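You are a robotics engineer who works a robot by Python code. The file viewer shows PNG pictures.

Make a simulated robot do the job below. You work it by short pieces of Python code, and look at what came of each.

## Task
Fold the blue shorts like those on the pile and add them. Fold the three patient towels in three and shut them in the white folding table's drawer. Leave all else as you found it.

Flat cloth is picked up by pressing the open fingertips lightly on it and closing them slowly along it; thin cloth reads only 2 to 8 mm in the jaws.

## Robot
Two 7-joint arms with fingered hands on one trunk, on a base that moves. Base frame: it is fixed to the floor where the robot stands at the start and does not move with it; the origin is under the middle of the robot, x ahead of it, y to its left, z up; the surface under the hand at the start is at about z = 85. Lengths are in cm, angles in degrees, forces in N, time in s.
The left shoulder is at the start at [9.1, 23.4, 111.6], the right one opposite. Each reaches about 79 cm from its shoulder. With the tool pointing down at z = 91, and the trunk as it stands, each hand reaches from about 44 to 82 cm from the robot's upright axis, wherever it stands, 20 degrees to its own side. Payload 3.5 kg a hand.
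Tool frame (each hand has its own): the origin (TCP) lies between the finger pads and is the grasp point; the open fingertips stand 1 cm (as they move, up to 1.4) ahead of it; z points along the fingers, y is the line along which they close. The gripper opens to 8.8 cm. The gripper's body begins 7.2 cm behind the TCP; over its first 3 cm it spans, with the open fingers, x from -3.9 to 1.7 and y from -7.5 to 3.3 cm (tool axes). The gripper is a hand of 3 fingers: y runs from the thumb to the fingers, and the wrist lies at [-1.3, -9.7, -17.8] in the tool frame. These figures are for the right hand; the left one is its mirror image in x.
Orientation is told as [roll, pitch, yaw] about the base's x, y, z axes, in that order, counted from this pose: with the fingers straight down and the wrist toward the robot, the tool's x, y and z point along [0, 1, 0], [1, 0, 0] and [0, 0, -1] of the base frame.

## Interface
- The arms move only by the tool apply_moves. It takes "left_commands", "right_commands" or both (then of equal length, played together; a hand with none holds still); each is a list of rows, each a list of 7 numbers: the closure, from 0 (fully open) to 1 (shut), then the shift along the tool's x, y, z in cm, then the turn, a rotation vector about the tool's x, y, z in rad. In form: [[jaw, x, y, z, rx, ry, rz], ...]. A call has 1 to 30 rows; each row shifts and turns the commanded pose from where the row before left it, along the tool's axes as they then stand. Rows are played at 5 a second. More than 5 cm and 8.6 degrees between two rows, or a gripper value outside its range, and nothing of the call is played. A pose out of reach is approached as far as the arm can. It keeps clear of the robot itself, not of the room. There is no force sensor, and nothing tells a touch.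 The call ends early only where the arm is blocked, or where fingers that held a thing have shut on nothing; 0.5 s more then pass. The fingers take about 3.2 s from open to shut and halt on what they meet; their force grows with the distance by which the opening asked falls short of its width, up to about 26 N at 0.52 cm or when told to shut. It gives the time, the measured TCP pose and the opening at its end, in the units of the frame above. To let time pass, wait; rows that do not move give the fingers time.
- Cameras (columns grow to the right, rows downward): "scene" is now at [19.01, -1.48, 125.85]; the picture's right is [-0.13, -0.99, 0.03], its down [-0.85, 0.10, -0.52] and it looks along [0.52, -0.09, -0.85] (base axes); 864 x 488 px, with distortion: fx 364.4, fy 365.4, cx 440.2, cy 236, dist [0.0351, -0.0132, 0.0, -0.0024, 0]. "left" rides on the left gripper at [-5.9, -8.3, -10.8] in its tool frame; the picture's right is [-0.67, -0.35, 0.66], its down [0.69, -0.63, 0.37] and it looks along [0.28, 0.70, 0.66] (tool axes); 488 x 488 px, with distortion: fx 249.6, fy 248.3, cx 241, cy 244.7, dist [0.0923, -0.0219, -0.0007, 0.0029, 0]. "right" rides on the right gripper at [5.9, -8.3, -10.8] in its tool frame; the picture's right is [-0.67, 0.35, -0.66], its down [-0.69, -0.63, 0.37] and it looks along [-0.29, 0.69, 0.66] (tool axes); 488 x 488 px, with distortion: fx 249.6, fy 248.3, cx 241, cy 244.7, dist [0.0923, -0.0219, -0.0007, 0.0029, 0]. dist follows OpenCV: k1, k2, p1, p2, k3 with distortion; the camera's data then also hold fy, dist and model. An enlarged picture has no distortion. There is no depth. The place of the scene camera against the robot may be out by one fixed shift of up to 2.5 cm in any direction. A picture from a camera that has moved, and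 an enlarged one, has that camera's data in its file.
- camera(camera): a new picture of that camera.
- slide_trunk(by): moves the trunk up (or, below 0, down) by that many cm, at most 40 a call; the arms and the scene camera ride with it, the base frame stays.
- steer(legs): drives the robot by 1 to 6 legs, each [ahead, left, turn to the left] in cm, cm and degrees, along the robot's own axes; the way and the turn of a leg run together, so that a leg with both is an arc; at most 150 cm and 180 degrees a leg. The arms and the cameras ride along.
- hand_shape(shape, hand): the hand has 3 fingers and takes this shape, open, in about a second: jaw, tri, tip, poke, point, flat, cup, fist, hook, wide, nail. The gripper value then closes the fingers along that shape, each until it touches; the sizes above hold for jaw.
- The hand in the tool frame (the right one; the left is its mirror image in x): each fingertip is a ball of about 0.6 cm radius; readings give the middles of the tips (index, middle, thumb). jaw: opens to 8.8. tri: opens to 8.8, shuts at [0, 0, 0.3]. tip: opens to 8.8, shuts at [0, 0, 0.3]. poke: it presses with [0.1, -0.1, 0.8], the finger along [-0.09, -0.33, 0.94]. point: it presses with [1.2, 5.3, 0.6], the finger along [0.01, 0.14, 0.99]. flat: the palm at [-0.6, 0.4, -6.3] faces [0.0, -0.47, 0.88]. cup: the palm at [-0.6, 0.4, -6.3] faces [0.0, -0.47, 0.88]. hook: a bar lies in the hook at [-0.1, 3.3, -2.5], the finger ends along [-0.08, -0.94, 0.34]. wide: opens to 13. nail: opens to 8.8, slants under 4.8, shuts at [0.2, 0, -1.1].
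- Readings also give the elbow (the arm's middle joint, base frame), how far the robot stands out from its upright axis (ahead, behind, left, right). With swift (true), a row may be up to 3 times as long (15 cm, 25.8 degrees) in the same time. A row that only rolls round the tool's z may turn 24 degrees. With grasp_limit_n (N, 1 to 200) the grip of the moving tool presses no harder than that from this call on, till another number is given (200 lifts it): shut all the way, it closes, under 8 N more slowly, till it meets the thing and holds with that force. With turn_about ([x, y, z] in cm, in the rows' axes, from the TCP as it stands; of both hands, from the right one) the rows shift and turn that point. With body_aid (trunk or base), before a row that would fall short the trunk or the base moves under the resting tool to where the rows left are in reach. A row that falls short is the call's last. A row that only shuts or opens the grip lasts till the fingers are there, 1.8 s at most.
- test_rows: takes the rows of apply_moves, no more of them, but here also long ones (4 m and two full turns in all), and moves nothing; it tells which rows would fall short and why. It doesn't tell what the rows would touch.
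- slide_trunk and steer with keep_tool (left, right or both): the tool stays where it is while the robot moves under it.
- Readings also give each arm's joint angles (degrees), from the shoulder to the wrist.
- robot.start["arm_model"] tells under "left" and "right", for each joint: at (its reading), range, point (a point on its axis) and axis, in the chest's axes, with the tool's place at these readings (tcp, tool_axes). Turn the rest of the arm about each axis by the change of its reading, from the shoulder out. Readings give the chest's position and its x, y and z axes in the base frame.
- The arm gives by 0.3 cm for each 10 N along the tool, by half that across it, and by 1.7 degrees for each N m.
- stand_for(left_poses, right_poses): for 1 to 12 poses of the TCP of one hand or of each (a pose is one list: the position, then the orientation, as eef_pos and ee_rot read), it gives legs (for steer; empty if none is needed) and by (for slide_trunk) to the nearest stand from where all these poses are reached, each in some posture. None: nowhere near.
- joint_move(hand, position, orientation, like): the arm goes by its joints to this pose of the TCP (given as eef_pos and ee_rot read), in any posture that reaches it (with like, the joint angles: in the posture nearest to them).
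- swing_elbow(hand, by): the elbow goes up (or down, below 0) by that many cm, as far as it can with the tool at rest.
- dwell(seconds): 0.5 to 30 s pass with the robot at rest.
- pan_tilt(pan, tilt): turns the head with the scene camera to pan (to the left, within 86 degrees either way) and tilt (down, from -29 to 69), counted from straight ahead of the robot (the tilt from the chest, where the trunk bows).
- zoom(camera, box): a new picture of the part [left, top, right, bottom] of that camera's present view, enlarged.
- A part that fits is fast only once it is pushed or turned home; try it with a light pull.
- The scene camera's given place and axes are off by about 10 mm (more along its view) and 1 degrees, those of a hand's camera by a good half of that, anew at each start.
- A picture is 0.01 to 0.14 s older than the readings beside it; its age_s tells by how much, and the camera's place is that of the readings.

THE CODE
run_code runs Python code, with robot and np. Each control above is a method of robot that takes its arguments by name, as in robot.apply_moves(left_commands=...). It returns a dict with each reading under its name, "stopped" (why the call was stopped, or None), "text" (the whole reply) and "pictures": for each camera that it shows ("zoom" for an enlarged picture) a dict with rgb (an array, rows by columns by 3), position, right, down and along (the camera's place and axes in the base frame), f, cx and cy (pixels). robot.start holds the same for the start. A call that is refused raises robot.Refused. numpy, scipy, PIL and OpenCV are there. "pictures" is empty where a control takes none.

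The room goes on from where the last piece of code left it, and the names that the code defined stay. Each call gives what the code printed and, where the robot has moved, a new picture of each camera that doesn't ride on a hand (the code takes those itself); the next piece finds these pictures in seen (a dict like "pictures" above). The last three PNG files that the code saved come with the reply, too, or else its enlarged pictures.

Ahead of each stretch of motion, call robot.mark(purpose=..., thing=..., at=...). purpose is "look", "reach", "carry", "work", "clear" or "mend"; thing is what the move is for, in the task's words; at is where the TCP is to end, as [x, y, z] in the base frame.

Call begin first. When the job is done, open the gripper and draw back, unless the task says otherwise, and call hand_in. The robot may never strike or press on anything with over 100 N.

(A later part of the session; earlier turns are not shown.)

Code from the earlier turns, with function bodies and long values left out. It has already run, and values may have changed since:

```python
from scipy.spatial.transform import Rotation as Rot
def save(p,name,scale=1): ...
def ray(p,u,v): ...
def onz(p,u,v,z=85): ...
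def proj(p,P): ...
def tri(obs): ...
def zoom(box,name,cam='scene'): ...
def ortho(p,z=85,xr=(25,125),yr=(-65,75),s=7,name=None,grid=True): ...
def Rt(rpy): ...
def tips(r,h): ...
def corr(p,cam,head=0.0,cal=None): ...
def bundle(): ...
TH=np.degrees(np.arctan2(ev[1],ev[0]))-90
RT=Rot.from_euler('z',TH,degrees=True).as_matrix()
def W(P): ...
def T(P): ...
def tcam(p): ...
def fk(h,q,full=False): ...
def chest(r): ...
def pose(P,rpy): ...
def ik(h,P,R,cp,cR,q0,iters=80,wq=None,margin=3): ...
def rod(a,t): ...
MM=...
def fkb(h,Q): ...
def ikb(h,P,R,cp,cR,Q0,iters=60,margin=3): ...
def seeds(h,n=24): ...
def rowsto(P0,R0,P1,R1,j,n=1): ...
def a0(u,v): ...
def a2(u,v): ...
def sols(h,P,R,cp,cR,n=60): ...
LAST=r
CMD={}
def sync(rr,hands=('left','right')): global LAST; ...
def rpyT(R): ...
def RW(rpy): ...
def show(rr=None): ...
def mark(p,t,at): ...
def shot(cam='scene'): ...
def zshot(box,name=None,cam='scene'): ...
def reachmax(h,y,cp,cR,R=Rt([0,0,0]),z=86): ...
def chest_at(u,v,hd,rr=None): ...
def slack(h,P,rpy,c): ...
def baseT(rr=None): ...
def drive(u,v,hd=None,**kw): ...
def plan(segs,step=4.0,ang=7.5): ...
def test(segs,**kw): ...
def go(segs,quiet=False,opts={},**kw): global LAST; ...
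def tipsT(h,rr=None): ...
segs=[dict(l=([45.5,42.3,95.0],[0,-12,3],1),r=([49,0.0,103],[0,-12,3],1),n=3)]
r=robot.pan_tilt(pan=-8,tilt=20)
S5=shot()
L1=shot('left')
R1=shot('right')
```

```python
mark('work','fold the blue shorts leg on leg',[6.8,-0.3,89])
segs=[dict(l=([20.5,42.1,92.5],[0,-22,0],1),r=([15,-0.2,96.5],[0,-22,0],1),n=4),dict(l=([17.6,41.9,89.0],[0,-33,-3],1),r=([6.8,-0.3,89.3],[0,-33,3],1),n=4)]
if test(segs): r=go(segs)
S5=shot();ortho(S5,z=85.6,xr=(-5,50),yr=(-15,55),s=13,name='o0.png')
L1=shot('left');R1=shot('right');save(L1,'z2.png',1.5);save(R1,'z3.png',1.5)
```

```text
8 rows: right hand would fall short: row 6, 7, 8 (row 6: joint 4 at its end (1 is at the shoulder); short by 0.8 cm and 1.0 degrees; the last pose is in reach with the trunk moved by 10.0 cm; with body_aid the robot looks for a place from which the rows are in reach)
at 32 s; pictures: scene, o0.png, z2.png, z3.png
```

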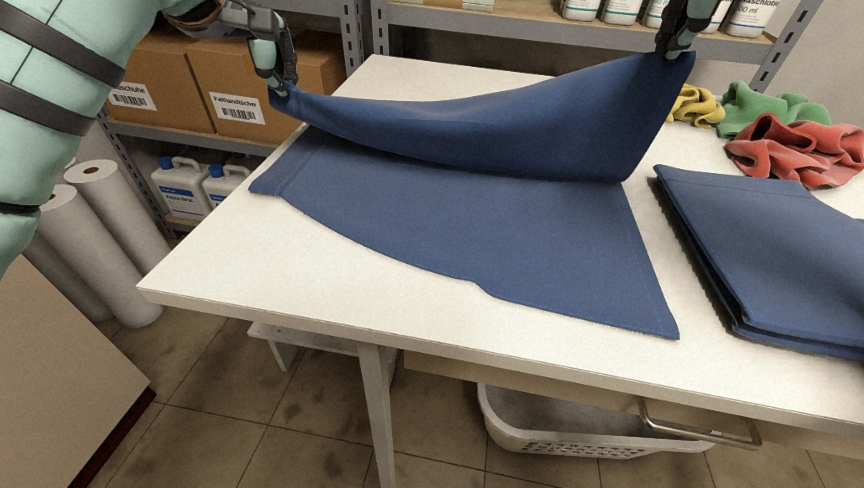

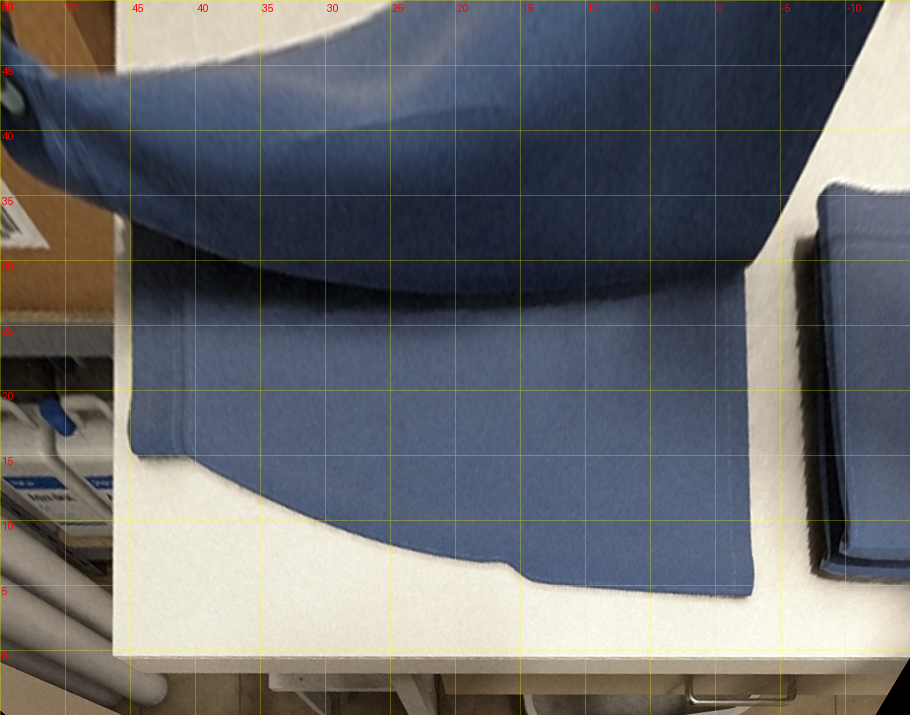

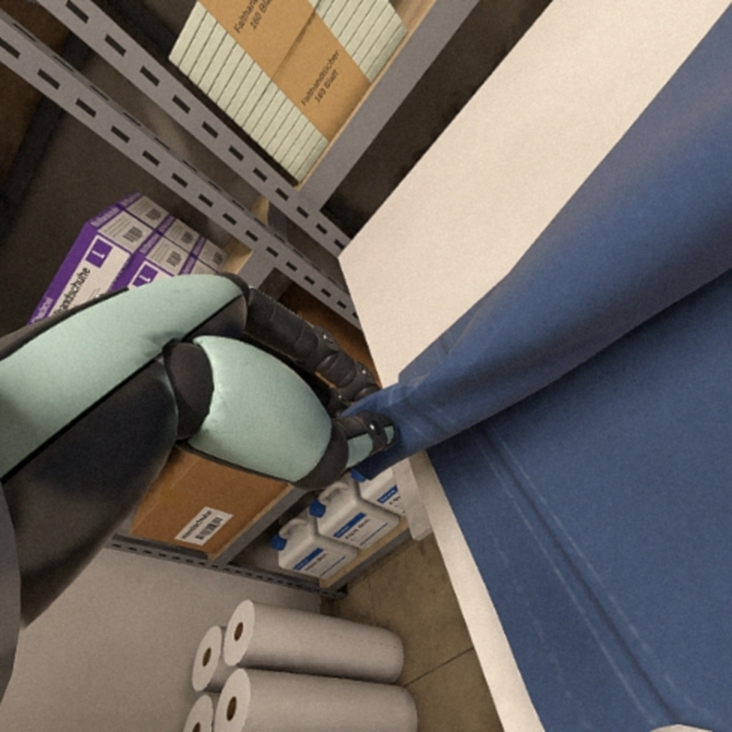

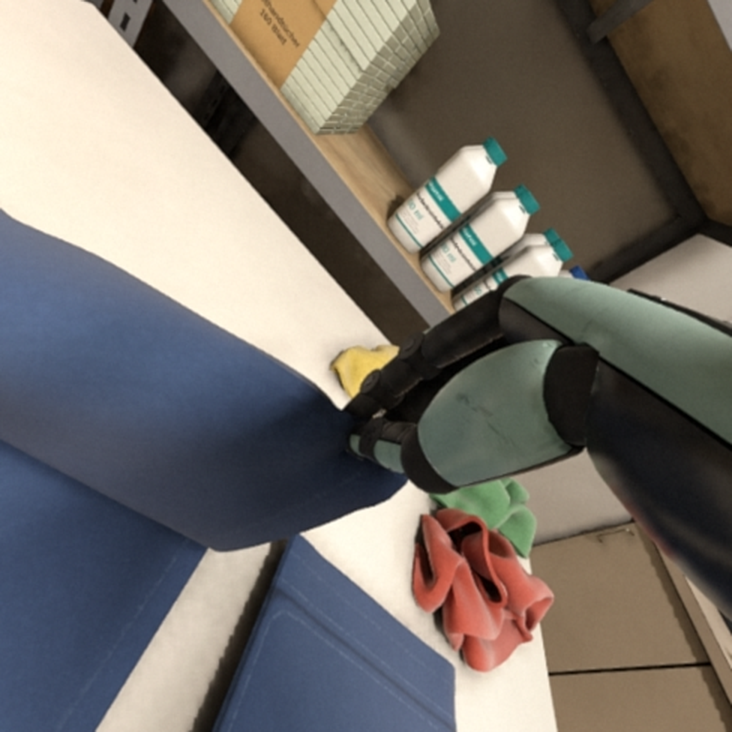

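```python
segs=[dict(l=([20.3,42.1,92.5],[0,-22,0],1),r=([17,-0.2,97.5],[0,-20,0],1),n=4)]
if test(segs):
    r=go(segs,quiet=True)
    r=robot.slide_trunk(by=14,keep_tool='both');sync(r);show()
    segs=[dict(l=([17.6,41.9,89.0],[0,-33,-3],1),r=([6.8,-0.3,89.3],[0,-33,3],1),n=5)]
    if test(segs): r=go(segs)
r=robot.pan_tilt(pan=-10,tilt=36);sync(r)
S5=shot();ortho(S5,z=85.6,xr=(-5,50),yr=(-15,55),s=13,name='o0.png')
L1=shot('left');R1=shot('right');save(L1,'z2.png',1.5);save(R1,'z3.png',1.5)
```

```text
4 rows: every row is in reach
t 36.0 stopped None
left T [20.27 42.07 92.34] [ -0.1  -21.8    0.01] open 0.47 q [ 64  28 -30  70  46 -58  37] err [0. 0. 0.] elb [-23.16  49.43  99.4 ]
right T [16.98 -0.19 97.33] [  0.   -19.8   -0.19] open 0.15 q [ 79  77 -70 119  59 -89 116] err [0. 0. 0.] elb [ -7.96 -28.41 115.1 ]
base T [-46.74   9.74] 16.8 chest [2.57, 25.68, 112.56] 9.8 trunk [-20.4, 25.0] out [77.0, 24.0, 39.0, 55.0] head [-8.0, 19.9]
5 rows: every row is in reach
t 37.8 stopped None
left T [17.57 41.98 89.14] [ -0.   -33.    -2.79] open 0.47 q [ 51  30 -28  80  32 -42  36] err [-0.03  0.08  0.14] elb [-28.06  50.76  94.3 ]
right T [ 6.83 -0.3  89.4 ] [ -0.   -32.9    3.01] open 0.15 q [  60   73  -78  138   28 -110  141] err [0.03 0.   0.1 ] elb [ -9.58 -29.95 108.  ]
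base T [-46.74   9.74] 16.8 chest [2.52, 25.71, 112.54] 9.8 trunk [-20.4, 25.0] out [74.0, 24.0, 42.0, 56.0] head [-8.0, 19.9]
at 39 s; pictures: scene, o0.png, z2.png, z3.png
```

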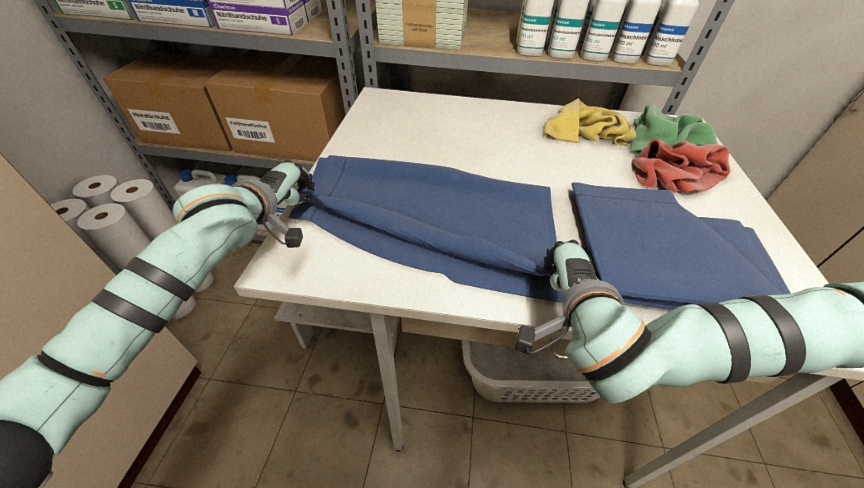

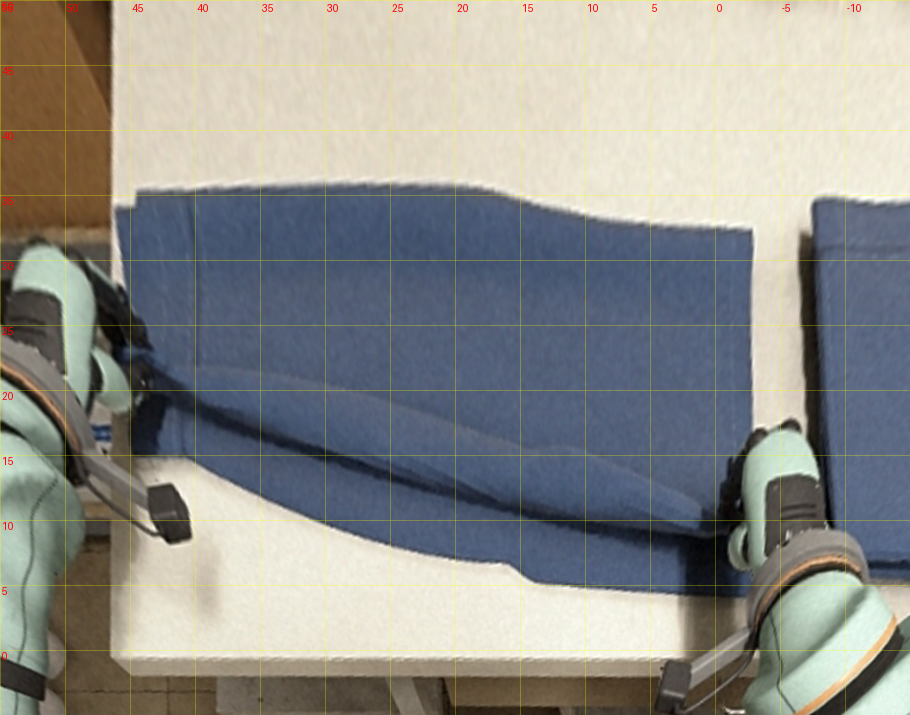

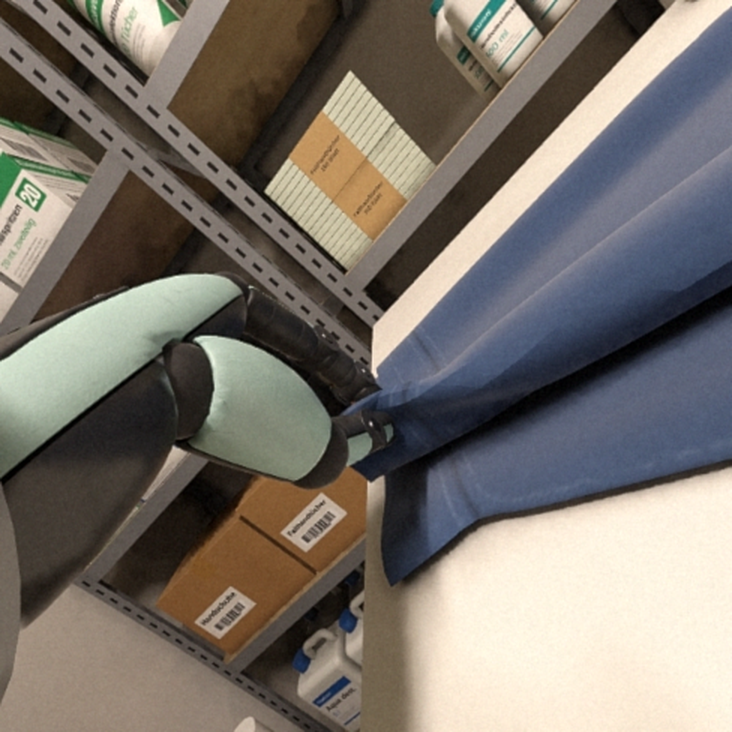

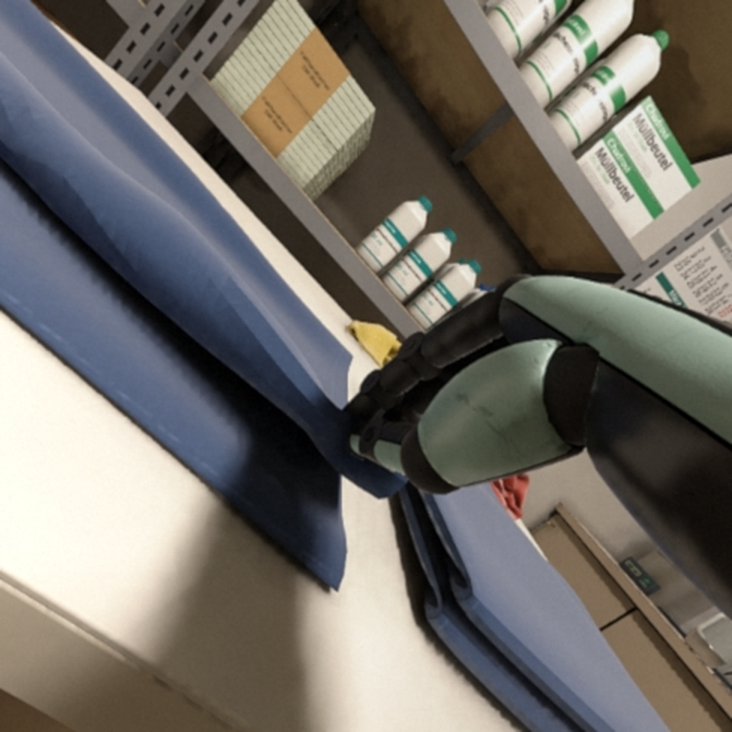

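```python
for pr in(-45,-40,-35):
    segs=[dict(l=([17.0,42.0,87.7],[0,-42,-3],1),r=([6.2,-0.4,87.6],[0,pr,3],1),n=3),
      dict(l=([17.0,42.0,88.0],None,.72),r=([6.2,-0.4,87.9],None,.72),n=5)]
    if test(segs): break
r=go(segs)
S5=shot();ortho(S5,z=85.8,xr=(-5,50),yr=(-15,55),s=13,name='o0.png')
L1=shot('left');R1=shot('right');save(L1,'z2.png',1.5);save(R1,'z3.png',1.5)
```

```text
8 rows: every row is in reach
t 42.6 stopped None
left T [17.15 41.9  87.97] [  0.4  -41.9   -3.49] open 2.39 q [ 45  27 -25  80  19 -29  34] err [ 0.15 -0.1  -0.03] elb [-30.18  49.49  91.6 ]
right T [ 6.34 -0.43 87.77] [ -0.3  -44.7    3.21] open 2.23 q [  53   68  -83  134   11 -117  148] err [ 0.14 -0.03 -0.13] elb [-10.29 -29.33 104.2 ]
base T [-46.74   9.74] 16.8 chest [2.43, 25.71, 112.65] 9.7 trunk [-20.4, 25.0] out [74.0, 24.0, 41.0, 55.0] head [-9.9, 35.9]
at 43 s; pictures: scene, o0.png, z2.png, z3.png
```

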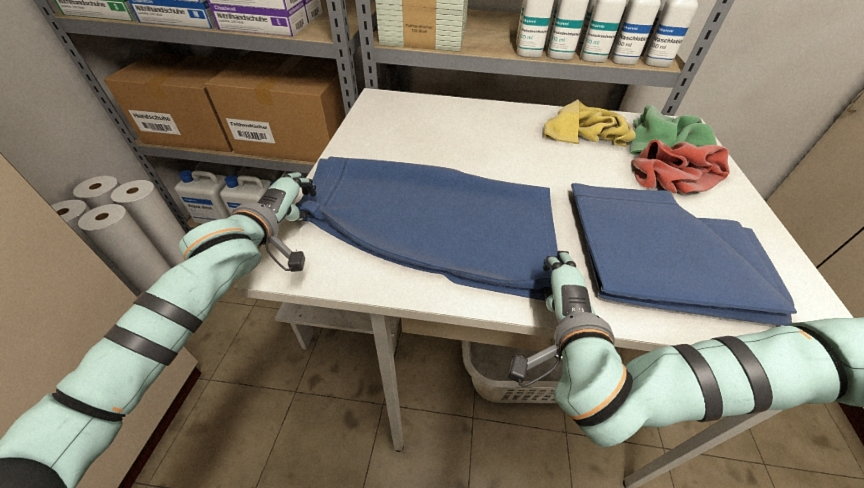

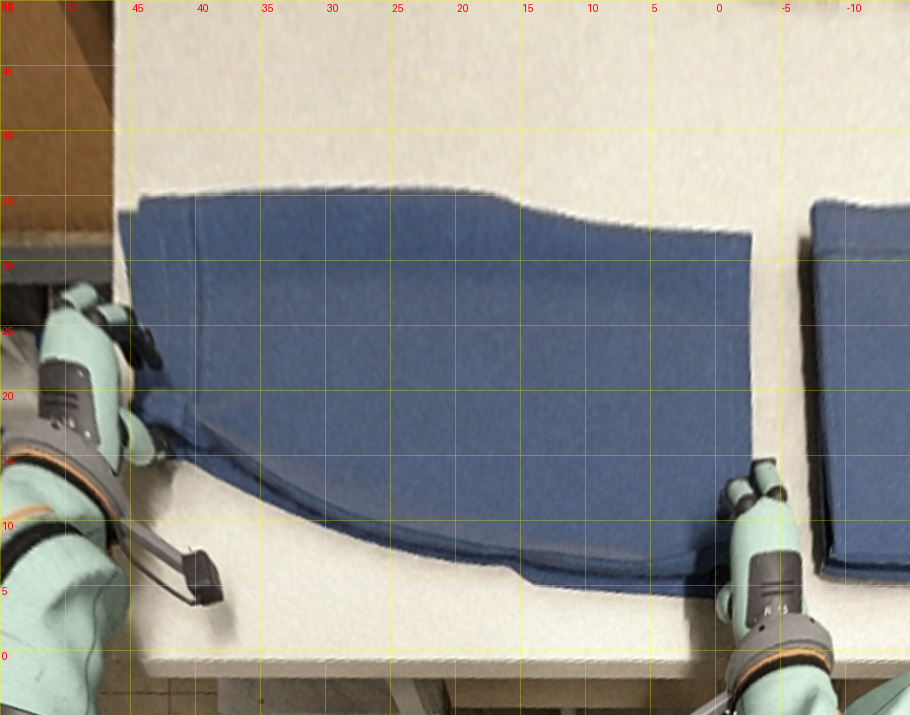

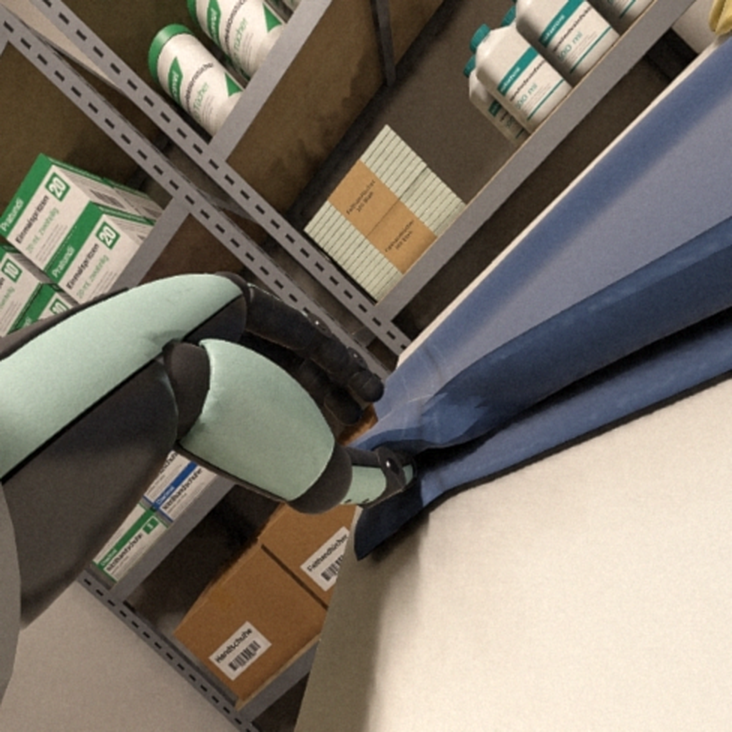

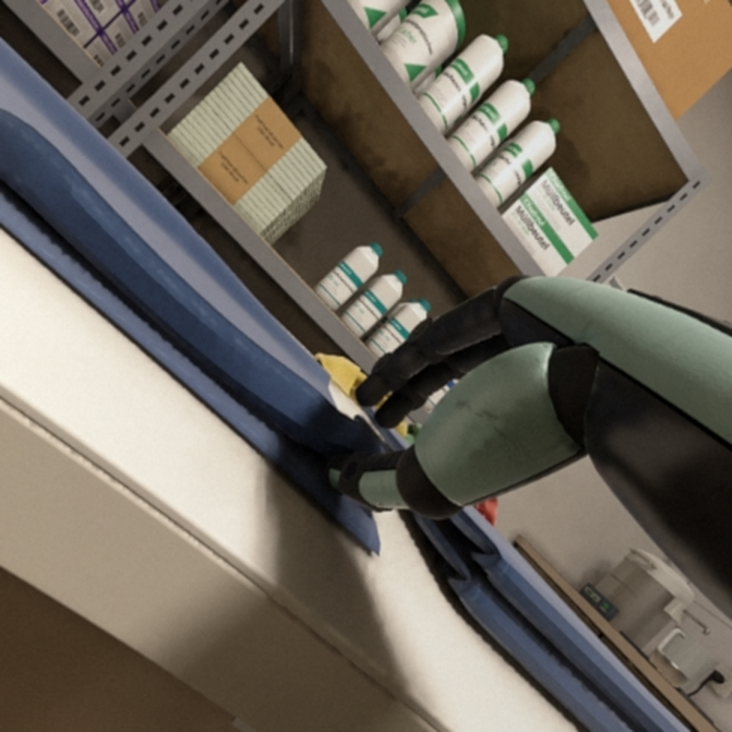

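```python
mark('clear','blue shorts',[8,-3,99])
segs=[dict(l=([14.2,42.0,88.6],[0,-42,-3],.65),r=([3.6,-0.6,88.5],[0,-45,3],.65),n=2),
      dict(l=([14,42.5,93],[0,-32,-10],.55),r=([4,-1.5,93],[0,-34,3],.55),n=2),
      dict(l=([18,42,99],[0,-12,-25],.45),r=([8,-3,99],[0,-12,3],.45),n=3)]
if test(segs): r=go(segs)
S5=shot();ortho(S5,z=85.8,xr=(-5,50),yr=(-45,55),s=11,name='o0.png')
Zs=zshot([280,140,580,310],'z1.png')
```

```text
8 rows: every row is in reach
t 47.0 stopped None
left T [18.07 41.92 98.9 ] [  0.2  -12.   -25.29] open 4.74 q [ 80  39 -42  60  96 -66   4] err [ 0.07 -0.08 -0.1 ] elb [-21.63  52.3  108.7 ]
right T [ 8.14 -2.92 98.94] [ -0.2  -12.     3.11] open 4.74 q [  44   -4   21  134   44 -149   52] err [ 0.14  0.08 -0.06] elb [-16.75  -2.24  88.4 ]
base T [-46.74   9.74] 16.8 chest [2.48, 25.78, 112.67] 9.7 trunk [-20.4, 25.0] out [76.0, 24.0, 41.0, 32.0] head [-9.9, 35.9]
at 47 s; pictures: scene, o0.png, z1.png
```

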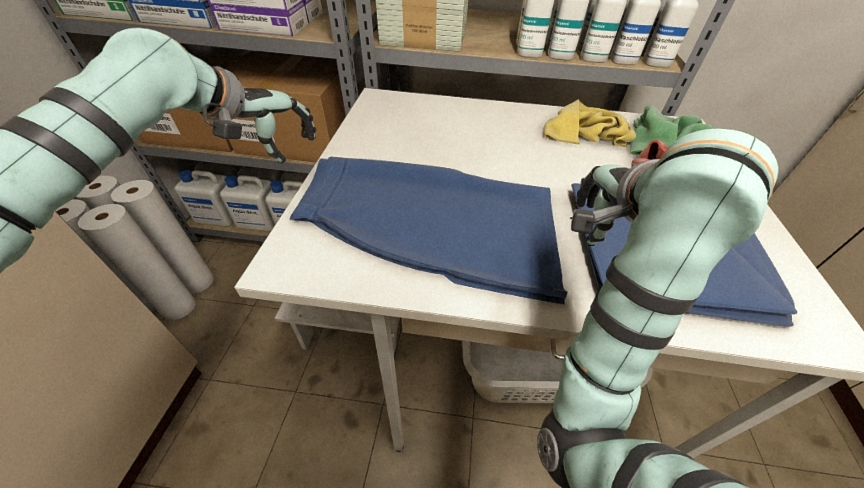

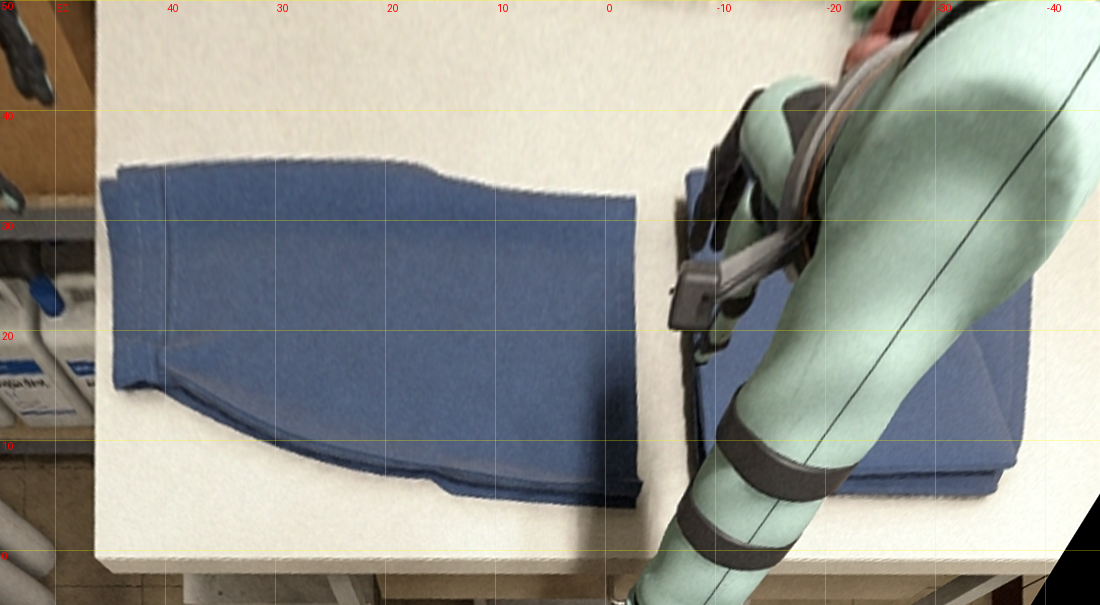

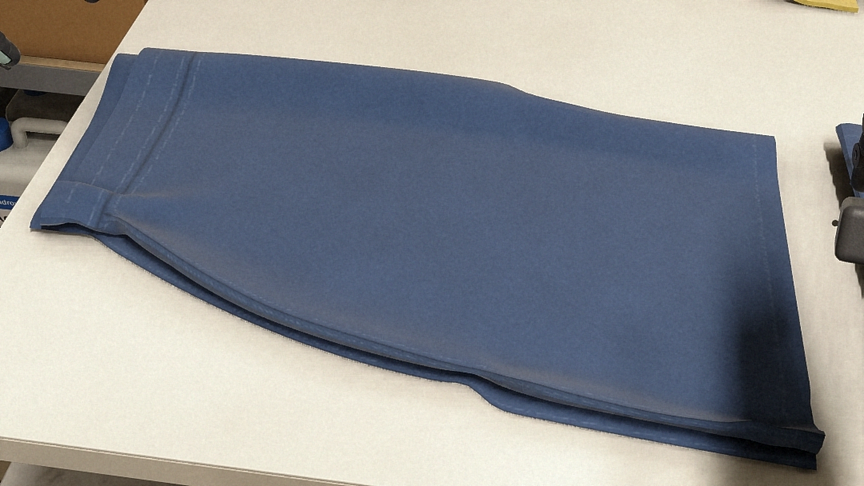

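```python
NAT=np.array([[90,55,-65,100,85,-85,90],[80,40,-40,90,70,-90,60],[100,60,-90,110,90,-70,100],[70,50,-50,110,60,-100,130],[90,50,-70,90,110,-70,20],[90,50,-70,90,120,-100,-20],[110,60,-110,100,100,-60,140],[70,30,-30,100,60,-120,120]],float)
def best(h,P,rpy,c,zel=98):
    R=RW(rpy) if np.ndim(rpy)==1 else RT@rpy
    Q,e,pts=ikb(h,np.tile(W(P),(len(NAT),1)),R,*c,NAT,iters=40,margin=1)
    rg=MM[h]['rg'];m=np.minimum(Q-rg[:,0],rg[:,1]-Q).min(1);m[(e>.2)]=-1;m[pts[:,3,2]<zel]-=100
    i=m.argmax();return int(m[i]),np.round(Q[i]).astype(int),np.round(T(pts[i,3]))
for st in[(-42,20,0),(-40,30,-15),(-38,38,-25),(-33,45,-33),(-28,52,-42)]:
    c=chest_at(*st);print(st)
    print('  L',best('left',[31.5,18.5,86],[0,0,-90],c));print('  R',best('right',[10.5,18.5,86],[0,0,-90],c))
    print('  Lup',best('left',[31.5,18.5,116],[0,0,-90],c));print('  Rup',best('right',[10.5,18.5,116],[0,0,-90],c))
```

```text
(-42, 20, 0)
  L (-1, array([ 92,   5, -46,   3, 119, -76, -63]), array([ -5.,  38., 107.]))
  R (1, array([  89,    9,  -73,   58,  136, -163, -134]), array([ -5.,   3., 107.]))
  Lup (-1, array([ 111,   18,  -42,   18,  125, -100,  -32]), array([ -6.,  35., 124.]))
  Rup (-1, array([ 148,   22, -123,   67,  163, -117,  171]), array([-14.,   4., 136.]))
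(-40, 30, -15)
  L (-1, array([ 90,  13, -48,   5, 121, -77, -55]), array([  2.,  42., 107.]))
  R (1, array([ 124,   -2, -132,   61,  150,  -93,  171]), array([-10.,  14., 120.]))
  Lup (-1, array([ 111,   26,  -44,   18,  126, -102,  -23]), array([  0.,  39., 124.]))
  Rup (-1, array([ 145,   17, -113,   60,  163, -127,  171]), array([-15.,  10., 134.]))
(-38, 38, -25)
  L (-1, array([ 89,  17, -49,   5, 122, -75, -49]), array([  7.,  44., 108.]))
  R (2, array([ 120,    2, -123,   64,  136,  -95,  170]), array([-11.,  15., 120.]))
  Lup (-1, array([ 111,   29,  -45,   18,  124, -102,  -17]), array([  4.,  41., 125.]))
  Rup (1, array([ 141,   15, -106,   53,  163, -137,  170]), array([-16.,  14., 132.]))
(-33, 45, -33)
  L (39, array([ 83,  34, -69,  42, 124, -62, -27]), array([ 15.,  50., 108.]))
  R (1, array([ 121,    8, -120,   77,  126,  -91,  170]), array([-10.,  16., 121.]))
  Lup (-1, array([ 114,   28,  -50,   11,  127, -103,  -13]), array([ 10.,  44., 124.]))
  Rup (7, array([ 145,   22, -108,   67,  156, -125,  161]), array([-17.,  16., 135.]))
(-28, 52, -42)
  L (57, array([ 75,  42, -60,  60, 105, -60,  -6]), array([ 22.,  55., 106.]))
  R (4, array([ 119,   13, -116,   83,  115,  -90,  167]), array([-11.,  17., 121.]))
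  Lup (43, array([ 103,   42,  -44,   46,  120, -102,   11]), array([ 20.,  50., 121.]))
  Rup (16, array([ 144,   27, -104,   74,  147, -120,  154]), array([-18.,  19., 135.]))
at 47 s; pictures: none, as the robot has not moved
```

```python
NAT=np.vstack([NAT,[[120,10,-120,80,115,-90,160],[90,30,-70,90,110,-110,150],[130,30,-130,80,100,-70,150],[100,20,-90,70,110,-100,140]]])
for st in[(-30,48,-42),(-26,55,-48),(-22,60,-55),(-26,50,-55),(-24,45,-55),(-28,40,-45)]:
    c=chest_at(*st);print(st)
    print('  L',best('left',[31.5,18.5,86],[0,0,-90],c),' up',best('left',[28,18.5,116],[0,0,-80],c)[0])
    for yw in(-90,-80): print('  R',yw,best('right',[10.5,18.5,86],[0,0,yw],c),' up',best('right',[10.5,18.5,116],[0,0,yw+10],c)[0])
```

```text
(-30, 48, -42)
  L (62, array([ 66,  44, -44,  64, 100, -70,  -6]), array([ 20.,  54., 103.]))  up 51
  R -90 (8, array([ 125,    2, -123,   76,  125,  -84,  163]), array([-11.,  19., 122.]))  up 20
  R -80 (13, array([ 125,    5, -122,   81,  116,  -79,  158]), array([-11.,  18., 123.]))  up 28
(-26, 55, -48)
  L (65, array([ 67,  44, -46,  67,  94, -67,   4]), array([ 24.,  56., 103.]))  up 55
  R -90 (13, array([ 124,    8, -123,   81,  117,  -79,  158]), array([-11.,  21., 123.]))  up 28
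  R -80 (18, array([ 125,   10, -124,   86,  108,  -73,  153]), array([-12.,  20., 124.]))  up 34
(-22, 60, -55)
  L (70, array([ 65,  49, -48,  74,  89, -64,  15]), array([ 29.,  57., 104.]))  up 53
  R -90 (19, array([ 123,    9, -123,   81,  111,  -75,  152]), array([-12.,  24., 123.]))  up 33
  R -80 (25, array([  69,   11,  -54,   86,   70, -139,  143]), array([-20.,  20.,  98.]))  up 42
(-26, 50, -55)
  L (56, array([ 46,  57, -27,  88,  91, -74,  10]), array([ 26.,  56., 100.]))  up 45
  R -90 (14, array([ 126,   -5, -118,   73,  121,  -83,  158]), array([-12.,  21., 121.]))  up 24
  R -80 (19, array([ 127,   -2, -118,   79,  112,  -77,  153]), array([-13.,  19., 122.]))  up 33
(-24, 45, -55)
  L (43, array([ 35,  63, -21, 100,  91, -73,  14]), array([ 27.,  56., 100.]))  up 39
  R -90 (6, array([ 131,   -7, -116,   80,  124,  -84,  166]), array([-10.,  18., 123.]))  up 19
  R -80 (11, array([ 132,   -5, -116,   85,  115,  -79,  161]), array([-10.,  17., 123.]))  up 25
(-28, 40, -45)
  L (54, array([ 46,  56, -28,  89,  97, -75,   2]), array([ 22.,  55., 100.]))  up 40
  R -90 (2, array([ 131,   -8, -118,   75,  132,  -87,  169]), array([ -9.,  16., 122.]))  up 12
  R -80 (6, array([ 131,   -6, -117,   81,  122,  -83,  165]), array([-10.,  15., 123.]))  up 20
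at 47 s; pictures: none, as the robot has not moved
```

```python
def ori(yaw,pitch=0,roll=0):
    # yaw about vertical, then lean about the hand's own cross axis (pitch<0: thumb lower, fingers point ahead), roll about the closing line
    return Rot.from_euler('z',yaw,degrees=True).as_matrix()@Rot.from_euler('y',pitch,degrees=True).as_matrix()@Rot.from_euler('x',roll,degrees=True).as_matrix()@Rt([0,0,0])
path=[([25,45,85],ori(-90,-45)),([25,47.5,85.7],ori(-90,-45)),([25,35,101],ori(-90,-25)),([25,18,106],ori(-90,0)),([25,2,97],ori(-90,25)),([25,-2,88],ori(-90,40)),([21,22,87],ori(-90,-35))]
for st in[(-32,12,0),(-28,8,0),(-28,14,-10),(-30,20,-15),(-26,20,-25),(-27,10,-20),(-27,0,-5)]:
    c=chest_at(*st);print(st,[best('left',P,R,c,zel=93)[0] for P,R in path])
c=chest_at(-27,10,-20)
for P,R in path: print(best('left',P,R,c,zel=93))
```

```text
(-32, 12, 0) [-1, -1, 44, 34, -1, -1, 67]
(-28, 8, 0) [-1, -1, 42, 29, 39, -1, 55]
(-28, 14, -10) [48, 42, 35, 32, 43, -1, 43]
(-30, 20, -15) [60, 56, 35, 37, 38, -1, 43]
(-26, 20, -25) [61, 60, 28, 33, 46, 38, 28]
(-27, 10, -20) [42, 30, 32, 25, 42, 47, 36]
(-27, 0, -5) [-1, -1, 26, 19, 40, 45, 55]
(42, array([ 20,  80, -45,  49, -40, 122,  14]), array([  3.,  55., 105.]))
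(30, array([ 27,  81, -58,  41, -41, 133,   4]), array([  5.,  55., 106.]))
(32, array([ 104,  114, -115,   96,  -30,   79,   58]), array([ -1.,  57., 122.]))
(25, array([  53,   66,   -9,  107,  139, -113,   15]), array([ 13.,  47., 107.]))
(42, array([  82,   42,  -51,   89,  121, -115,   29]), array([ 19.,  30., 110.]))
(47, array([  87,   27,  -69,   68,  117, -112,   25]), array([ 18.,  21., 109.]))
(36, array([ 18,  88, -36, 107, -22,  48,  57]), array([  3.,  56., 109.]))
at 47 s; pictures: none, as the robot has not moved
```

```python
def track(h,path,q0,cs,verbose=False,gain=1.0):
    """path: [(P,R)] table frame, first entry = start; cs: list of chests (batched)"""
    rg=MM[h]['rg'];N=len(cs);Q=np.tile(np.array(q0,float),(N,1)) if np.ndim(q0)==1 else np.array(q0,float)
    CP=np.array([c[0] for c in cs]);CR=np.array([c[1] for c in cs])
    out=[]
    for (P0,R0),(P1,R1) in zip([path[0]]+path[:-1],path):
        P0=np.array(P0,float);P1=np.array(P1,float);rv=Rot.from_matrix(R0.T@R1).as_rotvec()
        n=int(max(np.linalg.norm(P1-P0)/2.5,np.degrees(np.linalg.norm(rv))/5,3));emax=np.zeros(N);mmin=np.full(N,999.);zel=np.full(N,999.)
        for i in range(1,n+1):
            Pw=W(P0+(P1-P0)*i/n);Rw=RT@R0@Rot.from_rotvec(rv*i/n).as_matrix()
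            Pt=np.einsum('ni,nij->nj',Pw-CP,CR);Rtg=CR.transpose(0,2,1)@Rw
            for it in range(6 if len(out) else 15):
                p,Rm,pts,axs=fkb(h,Q)
                e=np.c_[Pt-p,20*Rot.from_matrix(Rtg@Rm.transpose(0,2,1)).as_rotvec()]
                J=np.concatenate([np.cross(axs,p[:,None]-pts),20*axs],2).transpose(0,2,1)
                Jp=J.transpose(0,2,1)@np.linalg.inv(J@J.transpose(0,2,1)+2*np.eye(6))
                dq=np.degrees((Jp@e[...,None])[...,0])
                if it<2:
                    g=np.exp(-(Q-rg[:,0])/15)-np.exp(-(rg[:,1]-Q)/15);g[:,3]*=.3
                    dq+=gain*12*((np.eye(7)-Jp@J)@g[...,None])[...,0]
                dq*=np.minimum(1,15/(np.abs(dq).max(1)+1e-9))[:,None]
                Q=np.clip(Q+dq,rg[:,0]+1,rg[:,1]-1)
            emax=np.maximum(emax,np.linalg.norm(e,axis=1));mmin=np.minimum(mmin,np.minimum(Q-rg[:,0],rg[:,1]-Q).min(1))
        el=T(np.einsum('nij,nj->ni',CR,pts[:,3])+CP)
        out.append((emax,mmin,Q.copy(),el))
    return out
def report(sts,out,detail=None):
    for k,st in enumerate(sts):
        print(st,' '.join('X' if o[0][k]>.5 else '%d/%d'%(o[1][k],o[3][k][2]) for o in out))
    if detail is not None:
        for o in out: print(np.round(o[2][detail]).astype(int),np.round(o[3][detail]))
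def curT(h): return (T(CMD[h][0]),RT.T@CMD[h][1])
sts=[(u,v,hd) for u in(-28,) for hd in(0,-12,-25,-35) for v in(8,16,24,32)]
cs=[chest_at(*s) for s in sts]
p0=[([32,42,99],ori(-45,-12)),([25,46,92],ori(-90,-30))]
for pit in(-45,-30):
    path=[([25,45,85],ori(-90,pit)),([25,47.5,85.7],ori(-90,pit)),([25,35,101],ori(-90,-15)),([25,18,106],ori(-90,5)),([25,2,97],ori(-90,25)),([25,-2,88],ori(-90,40))]
    out=track('left',p0+path,LAST['left_joint angles'],cs);report(sts,out,9)
```

```text
(-28, 8, 0) 41/108 X X X X X X X
(-28, 16, 0) 52/107 5/99 2/95 2/96 8/100 27/109 16/114 X
(-28, 24, 0) 48/107 13/98 9/93 9/93 16/101 36/111 X X
(-28, 32, 0) 48/107 22/98 16/92 16/91 22/103 32/115 X X
(-28, 8, -12) 26/113 X X X X X X X
(-28, 16, -12) 43/113 1/99 X X 2/99 23/108 36/110 X
(-28, 24, -12) 37/111 9/99 6/91 6/91 12/100 33/110 15/115 X
(-28, 32, -12) 35/109 18/99 13/91 13/91 19/102 41/113 X X
(-28, 8, -25) X X X X X 2/125 16/125 30/119
(-28, 16, -25) X X X X X 1/127 19/124 26/116
(-28, 24, -25) 27/125 X X X X 1/128 21/121 X
(-28, 32, -25) 25/118 4/102 9/92 9/91 16/103 32/112 9/115 X
(-28, 8, -35) X X X X X X X 30/122
(-28, 16, -35) 6/122 X X X X 7/123 24/124 31/118
(-28, 24, -35) 13/125 X X X X 12/126 27/123 25/114
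(-28, 32, -35) 16/129 X X X X 16/127 23/120 X
[ 68 123 -81 109 157 -29 -44] [ -2.  61. 125.]
[ 169  146 -146   76  163 -112  -53] [ -2.  61. 106.]
[ 169  146 -146   61  163 -123  -57] [ -2.  61. 106.]
[ 169  146 -146   54  163 -135  -49] [ -2.  61. 106.]
[ 148  123 -144  104  163  -74  -53] [  0.  61. 118.]
[ 127   88 -111  108  148  -64  -16] [ 11.  50. 127.]
[ 115   47 -103   83  138  -72    6] [ 18.  30. 124.]
[ 105   23 -103   56  138  -87    9] [ 16.  19. 116.]
(-28, 8, 0) 41/108 X 2/99 9/104 X X X X
(-28, 16, 0) 52/107 5/99 8/95 13/96 15/101 26/110 16/114 X
(-28, 24, 0) 48/107 13/98 16/94 19/95 22/102 34/112 X X
(-28, 32, 0) 48/107 22/98 24/94 25/94 28/104 33/115 X X
(-28, 8, -12) 26/113 X X X 1/102 13/109 28/109 37/107
(-28, 16, -12) 43/113 1/99 5/94 8/95 11/101 23/109 35/110 X
(-28, 24, -12) 37/111 9/99 12/94 15/94 19/102 32/111 15/115 X
(-28, 32, -12) 35/109 18/99 20/94 22/94 26/104 39/114 X X
(-28, 8, -25) X X X X X 2/125 16/125 30/119
(-28, 16, -25) X X X X X 1/127 19/124 26/116
(-28, 24, -25) 27/125 X X X X 2/127 22/121 X
(-28, 32, -25) 25/118 4/102 14/96 18/96 22/106 32/113 9/115 X
(-28, 8, -35) X X X X X 1/121 20/124 36/120
(-28, 16, -35) 6/122 X X X X 6/123 24/124 31/118
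(-28, 24, -35) 13/125 X X X X 12/126 27/123 25/114
(-28, 32, -35) 16/129 X X X X 16/127 23/120 X
[ 68 123 -81 109 157 -29 -44] [ -2.  61. 125.]
[ 169  146 -146   76  163 -112  -53] [ -2.  61. 106.]
[ 169  146 -146   75  163 -105  -65] [ -2.  61. 106.]
[ 169  146 -146   68  163 -113  -61] [ -2.  61. 106.]
[ 145  122 -142  105  163  -73  -54] [  0.  61. 118.]
[ 126   88 -110  108  148  -64  -16] [ 11.  50. 127.]
[ 115   47 -103   83  138  -73    7] [ 18.  30. 124.]
[ 105   23 -103   56  138  -87    9] [ 16.  19. 116.]
at 47 s; pictures: none, as the robot has not moved
```

```python
def chest_t(u,v,hd,t):
    x=np.interp(t,[-12,0,2,15,27],[9.0,3.0,2.3,-2.5,-2.5]);z=np.interp(t,[-12,0,2,15,27],[96.55,110.5,112.6,126,138]);p=np.interp(t,[-12,0,2,15,27],[23.1,11.25,9.75,0,0])
    R1=Rot.from_euler('z',hd+TH,degrees=True).as_matrix()
    return W([u,v,0])+R1@[x,0,z],R1@Rot.from_euler('y',p,degrees=True).as_matrix()
def rotpath(P,yaw0,z,C=(19.75,22.75),n=6,tot=90):
    out=[]
    for k in range(n+1):
        a=tot*k/n;d=Rot.from_euler('z',a,degrees=True).apply([P[0]-C[0],P[1]-C[1],0])
        b=2.0*np.interp(a,[0,15,50,90],[0,1,1,0])
        out.append(([C[0]+d[0],C[1]+d[1]+b,z],ori(yaw0+a)))
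    return out
sts=[(u,22,0,t) for u in(-34,-38,-42) for t in(2,8,14)]
cs=[chest_t(*s) for s in sts]
for y0 in(-70,-55):
    print('left',y0);report(sts,track('left',rotpath((28,35),y0,86.6),[80,45,-55,90,90,-70,20],cs),4)
for y0 in(-35,-20):
    print('right',y0);report(sts,track('right',rotpath((11.5,10),y0,86.6),[90,55,-75,120,85,-90,130],cs),4)
```

```text
left -70
(-34, 22, 0, 2) 49/104 53/104 41/106 27/106 17/104 13/103 3/104
(-34, 22, 0, 8) 43/108 53/108 52/109 38/108 28/106 23/102 23/98
(-34, 22, 0, 14) X X X X X X X
(-38, 22, 0, 2) 42/105 50/104 52/105 37/106 26/105 21/104 16/104
(-38, 22, 0, 8) X X X X X X X
(-38, 22, 0, 14) X X X X X X X
(-42, 22, 0, 2) X 24/105 60/105 48/106 36/105 30/104 27/104
(-42, 22, 0, 8) X X 42/110 60/112 47/111 41/109 36/107
(-42, 22, 0, 14) X X X 49/117 59/116 54/114 43/111
[ 79  14 -45   4 120 -75 -59] [ -3.  47. 111.]
[ 144  -20  -14    3  150 -108 -115] [-17.  22. 134.]
[ 169    7   32    3  163 -163 -171] [-28.  31. 148.]
[ 169   98   68    3  163 -163 -128] [-32.  72. 136.]
[ 169  146  111    3  163 -163  -66] [-38.  72. 109.]
[ 169  146  118    3  163 -163  -50] [-37.  72. 109.]
[ 169  146  118    3  163 -163  -43] [-37.  72. 109.]
left -55
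(-34, 22, 0, 2) 62/104 51/105 37/105 25/105 18/104 15/104 X
(-34, 22, 0, 8) 56/108 63/108 48/108 36/107 28/105 26/101 X
(-34, 22, 0, 14) 25/113 41/112 63/112 49/110 41/107 39/103 30/99
(-38, 22, 0, 2) 55/104 62/105 47/106 35/106 26/105 24/104 X
(-38, 22, 0, 8) 31/109 45/109 59/109 46/108 37/106 34/104 11/101
(-38, 22, 0, 14) X X 50/114 60/112 51/110 47/107 32/104
(-42, 22, 0, 2) 29/106 44/105 59/106 45/106 36/106 32/105 5/107
(-42, 22, 0, 8) X X 53/110 57/109 47/108 43/106 20/104
(-42, 22, 0, 14) X X 15/113 56/113 60/112 54/109 35/107
[ 70  25 -50  34 107 -63 -30] [ -4.  50. 110.]
[ 63  42 -58  65  91 -54   4] [ -7.  59. 109.]
[ 60  49 -62  84  71 -55  42] [ -9.  63. 109.]
[ 56  51 -61  98  58 -70  74] [-11.  64. 109.]
[ 54  48 -61 106  56 -91 102] [-11.  63. 107.]
[  53   39  -61  109   62 -116  130] [-10.  59. 104.]
[  52   27  -60  106   76 -145  160] [-10.  54. 101.]
right -35
(-34, 22, 0, 2) X 7/113 28/112 35/111 45/111 59/110 50/108
(-34, 22, 0, 8) 5/115 14/113 38/113 46/114 57/114 55/113 19/111
(-34, 22, 0, 14) 12/116 22/116 45/117 55/118 51/118 22/114 X
(-38, 22, 0, 2) 8/113 17/111 37/110 45/110 57/109 55/108 13/108
(-38, 22, 0, 8) 14/114 23/114 48/114 57/114 59/113 29/111 X
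(-38, 22, 0, 14) 22/117 30/116 53/117 53/117 32/115 X X
(-42, 22, 0, 2) 18/112 26/111 47/110 56/109 58/108 27/107 X
(-42, 22, 0, 8) 24/114 32/114 57/113 58/113 37/111 X X
(-42, 22, 0, 14) 31/116 39/116 51/116 37/116 X X X
[  80   39  -91  102   79 -107  157] [ -4. -11. 115.]
[ 77  41 -87  97  67 -93 132] [ -5. -13. 114.]
[ 76  43 -85  90  61 -74 105] [ -5. -14. 114.]
[ 76  42 -84  79  65 -55  76] [ -5. -13. 114.]
[ 77  36 -83  61  83 -43  37] [ -4. -10. 114.]
[ 77  22 -70  32 108 -49 -12] [ -3.  -3. 111.]
[ 81   8 -57   3 120 -58 -46] [ -3.   1. 111.]
right -20
(-34, 22, 0, 2) 17/112 20/111 26/111 35/111 48/110 53/108 36/107
(-34, 22, 0, 8) 23/114 30/114 36/114 46/115 56/115 45/111 X
(-34, 22, 0, 14) 29/116 38/117 50/118 47/119 44/117 X X
(-38, 22, 0, 2) 26/112 28/111 35/110 45/110 60/109 44/107 X
(-38, 22, 0, 8) 32/114 39/114 46/114 57/114 52/112 X X
(-38, 22, 0, 14) 37/116 46/117 54/118 51/118 11/114 X X
(-42, 22, 0, 2) 35/111 38/110 45/110 57/109 52/108 X X
(-42, 22, 0, 8) 40/114 49/113 57/114 58/113 22/111 X X
(-42, 22, 0, 14) 46/116 54/117 54/117 30/115 X X X
[ 76  44 -88 106  68 -97 139] [ -5. -14. 114.]
[ 75  45 -86 100  60 -80 114] [ -6. -15. 114.]
[ 76  47 -86  91  60 -59  86] [ -6. -15. 115.]
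[ 78  43 -87  76  74 -42  51] [ -5. -14. 115.]
[ 76  35 -80  55 103 -42   3] [ -4. -10. 113.]
[ 80  13 -61   8 125 -61 -44] [ -3.   0. 112.]
[ 79  11 -59   8 128 -66 -56] [ -3.  -1. 111.]
at 47 s; pictures: none, as the robot has not moved
```

```python
def jmove(h,P,R,like,check=True):
    c=chest(LAST);Q,e,_=ikb(h,W(P)[None],RT@R,*c,np.array([like],float))
    q0=np.array(LAST[h+'_joint angles']);qs=q0+(Q[0]-q0)*np.linspace(0,1,7)[:,None]
    p,Rm,pts,_=fkb(h,qs)
    print('goal',np.round(Q[0]),e)
    for i in range(7): print(T(c[0]+c[1]@p[i]),'elb',T(c[0]+c[1]@pts[i,3]))
    if check: return
    base=np.array([[0,1,0],[1,0,0],[0,0,-1.]]).T
    rr=robot.joint_move(hand=h,position=[float(x) for x in W(P)],orientation=[float(x) for x in Rot.from_matrix(RT@R@base.T).as_euler('xyz',degrees=True)],like=[float(x) for x in Q[0]]);sync(rr);return rr
jmove('right',[3,10,97],ori(-10),[80,45,-88,112,72,-105,145])
```

```text
goal [  98.   58.  -80.  124.  102. -119.  154.] [0.]
[ 7.83 -2.93 99.18] elb [-16.73  -2.11  88.34]
[  8.15   7.86 108.68] elb [-11.39  -3.91  92.14]
[  4.2   16.84 112.44] elb [-7.09 -5.87 96.97]
[  0.25  21.85 110.53] elb [ -4.05  -8.14 102.45]
[ -1.07  22.01 105.5 ] elb [ -2.38 -10.85 108.21]
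[  0.39  17.65 100.4 ] elb [ -2.13 -14.08 113.82]
[ 3. 10. 97.] elb [ -3.29 -17.8  118.85]
at 47 s; pictures: none, as the robot has not moved
```

```python
mark('reach','blue shorts, to turn them like the pile',[11.5,10,95])
r=jmove('right',[3,9,96],ori(-8),[80,45,-88,112,72,-105,145],check=False)
r=robot.slide_trunk(by=4);sync(r)
r=drive(-36,22,0);show()
r=robot.pan_tilt(pan=-5,tilt=44);sync(r)
S5=shot();ortho(S5,z=85.8,xr=(-8,60),yr=(-45,55),s=10,name='o0.png')
```

```text
goal [  96.   60.  -80.  126.   98. -116.  150.] [0.]
[ 7.83 -2.93 99.18] elb [-16.73  -2.11  88.34]
[  8.23   7.48 108.62] elb [-11.42  -4.17  92.02]
[  4.47  16.26 112.31] elb [-7.16 -6.38 96.73]
[  0.67  21.2  110.3 ] elb [ -4.14  -8.9  102.1 ]
[ -0.63  21.29 105.11] elb [ -2.5  -11.84 107.74]
[ 0.69 16.82 99.75] elb [ -2.31 -15.26 113.25]
[ 3.  9. 96.] elb [ -3.57 -19.13 118.15]
t 52.7 stopped None
left T [ 35.34  34.1  102.87] [  0.2  -12.2  -42.19] open 4.74 q [ 76  30 -28  52  88 -73  -1] err [0. 0. 0.] elb [ -0.62  52.31 111.3 ]
right T [ 11.35   7.03 100.01] [  0.     0.   -24.79] open 4.77 q [ 104   59  -92  124   95 -104  147] err [0. 0. 0.] elb [ -4.77 -16.89 126.4 ]
base T [-36.22  22.11] 0.3 chest [14.88, 34.14, 116.8] 7.0 trunk [-24.4, 21.0] out [76.0, 25.0, 38.0, 46.0] head [-9.9, 35.9]
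at 54 s; pictures: scene, o0.png
```

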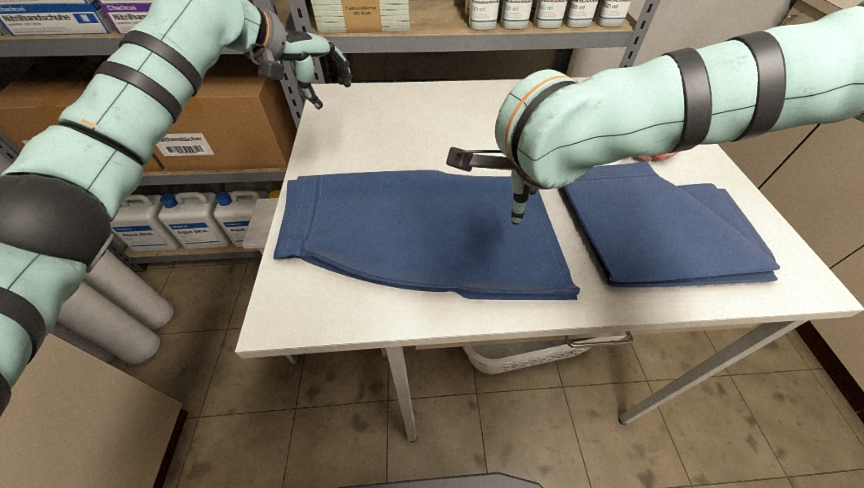

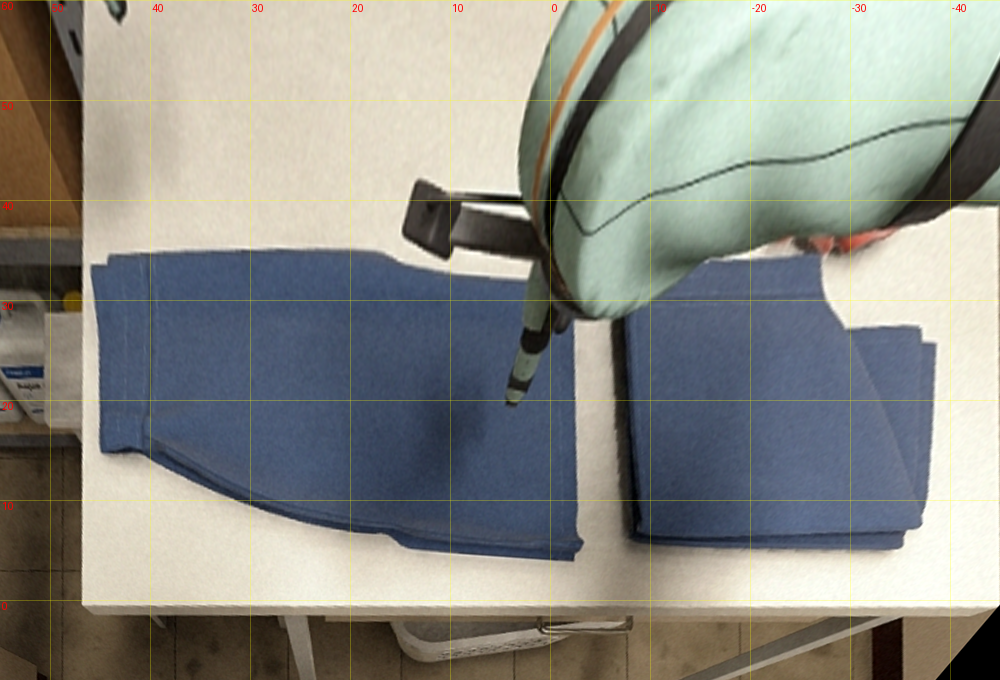

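```python
Zp=zshot([540,140,800,300],'z1.png')
mark('reach','blue shorts, to turn them like the pile',[12,10,86.4])
PL=(27.5,35);PR=(12,10)
def turnpose(a,zl,zr):
    out={}
    for k,P,y0,y1,z in(('l',PL,-62,22,zl),('r',PR,-26,48,zr)):
        d=Rot.from_euler('z',a,degrees=True).apply([P[0]-19.75,P[1]-22.75,0]);b=2.2*np.interp(a,[0,15,50,90],[0,1,1,0])
        out[k]=([19.75+d[0],22.75+d[1]+b,z],ori(y0+(y1-y0)*a/90),.55)
    return out
segs=[turnpose(0,89,89),dict(turnpose(0,86.35,86.35),n=3)]
if test(segs+[turnpose(a,86.35,86.35) for a in range(15,91,15)]):
    r=go(segs)
    print(tipsT('left'),tipsT('right'))
```

```text
19 rows: every row is in reach
t 55.7 stopped None
left T [27.46 34.97 86.45] [  0.2    0.   -61.99] open 3.97 q [ 62  28 -31  54  94 -79 -21] err [-0.04 -0.03  0.1 ] elb [ -3.7   53.15 103.8 ]
right T [11.92 10.02 86.42] [ -0.    -0.3  -25.99] open 4.03 q [  89   44  -99  112   77 -100  155] err [-0.08  0.02  0.07] elb [ -1.24 -12.36 117.2 ]
base T [-36.23  22.1 ] 0.3 chest [14.75, 34.16, 116.81] 6.9 trunk [-24.4, 21.0] out [68.0, 25.0, 39.0, 41.0] head [-5.0, 43.9]
[[28.2  32.49 86.15]
 [29.51 33.06 86.26]
 [26.18 37.26 86.2 ]] [[14.52  9.3  86.14]
 [13.84  8.07 86.09]
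 [ 9.48 11.24 86.22]]
at 56 s; pictures: scene, z1.png
```

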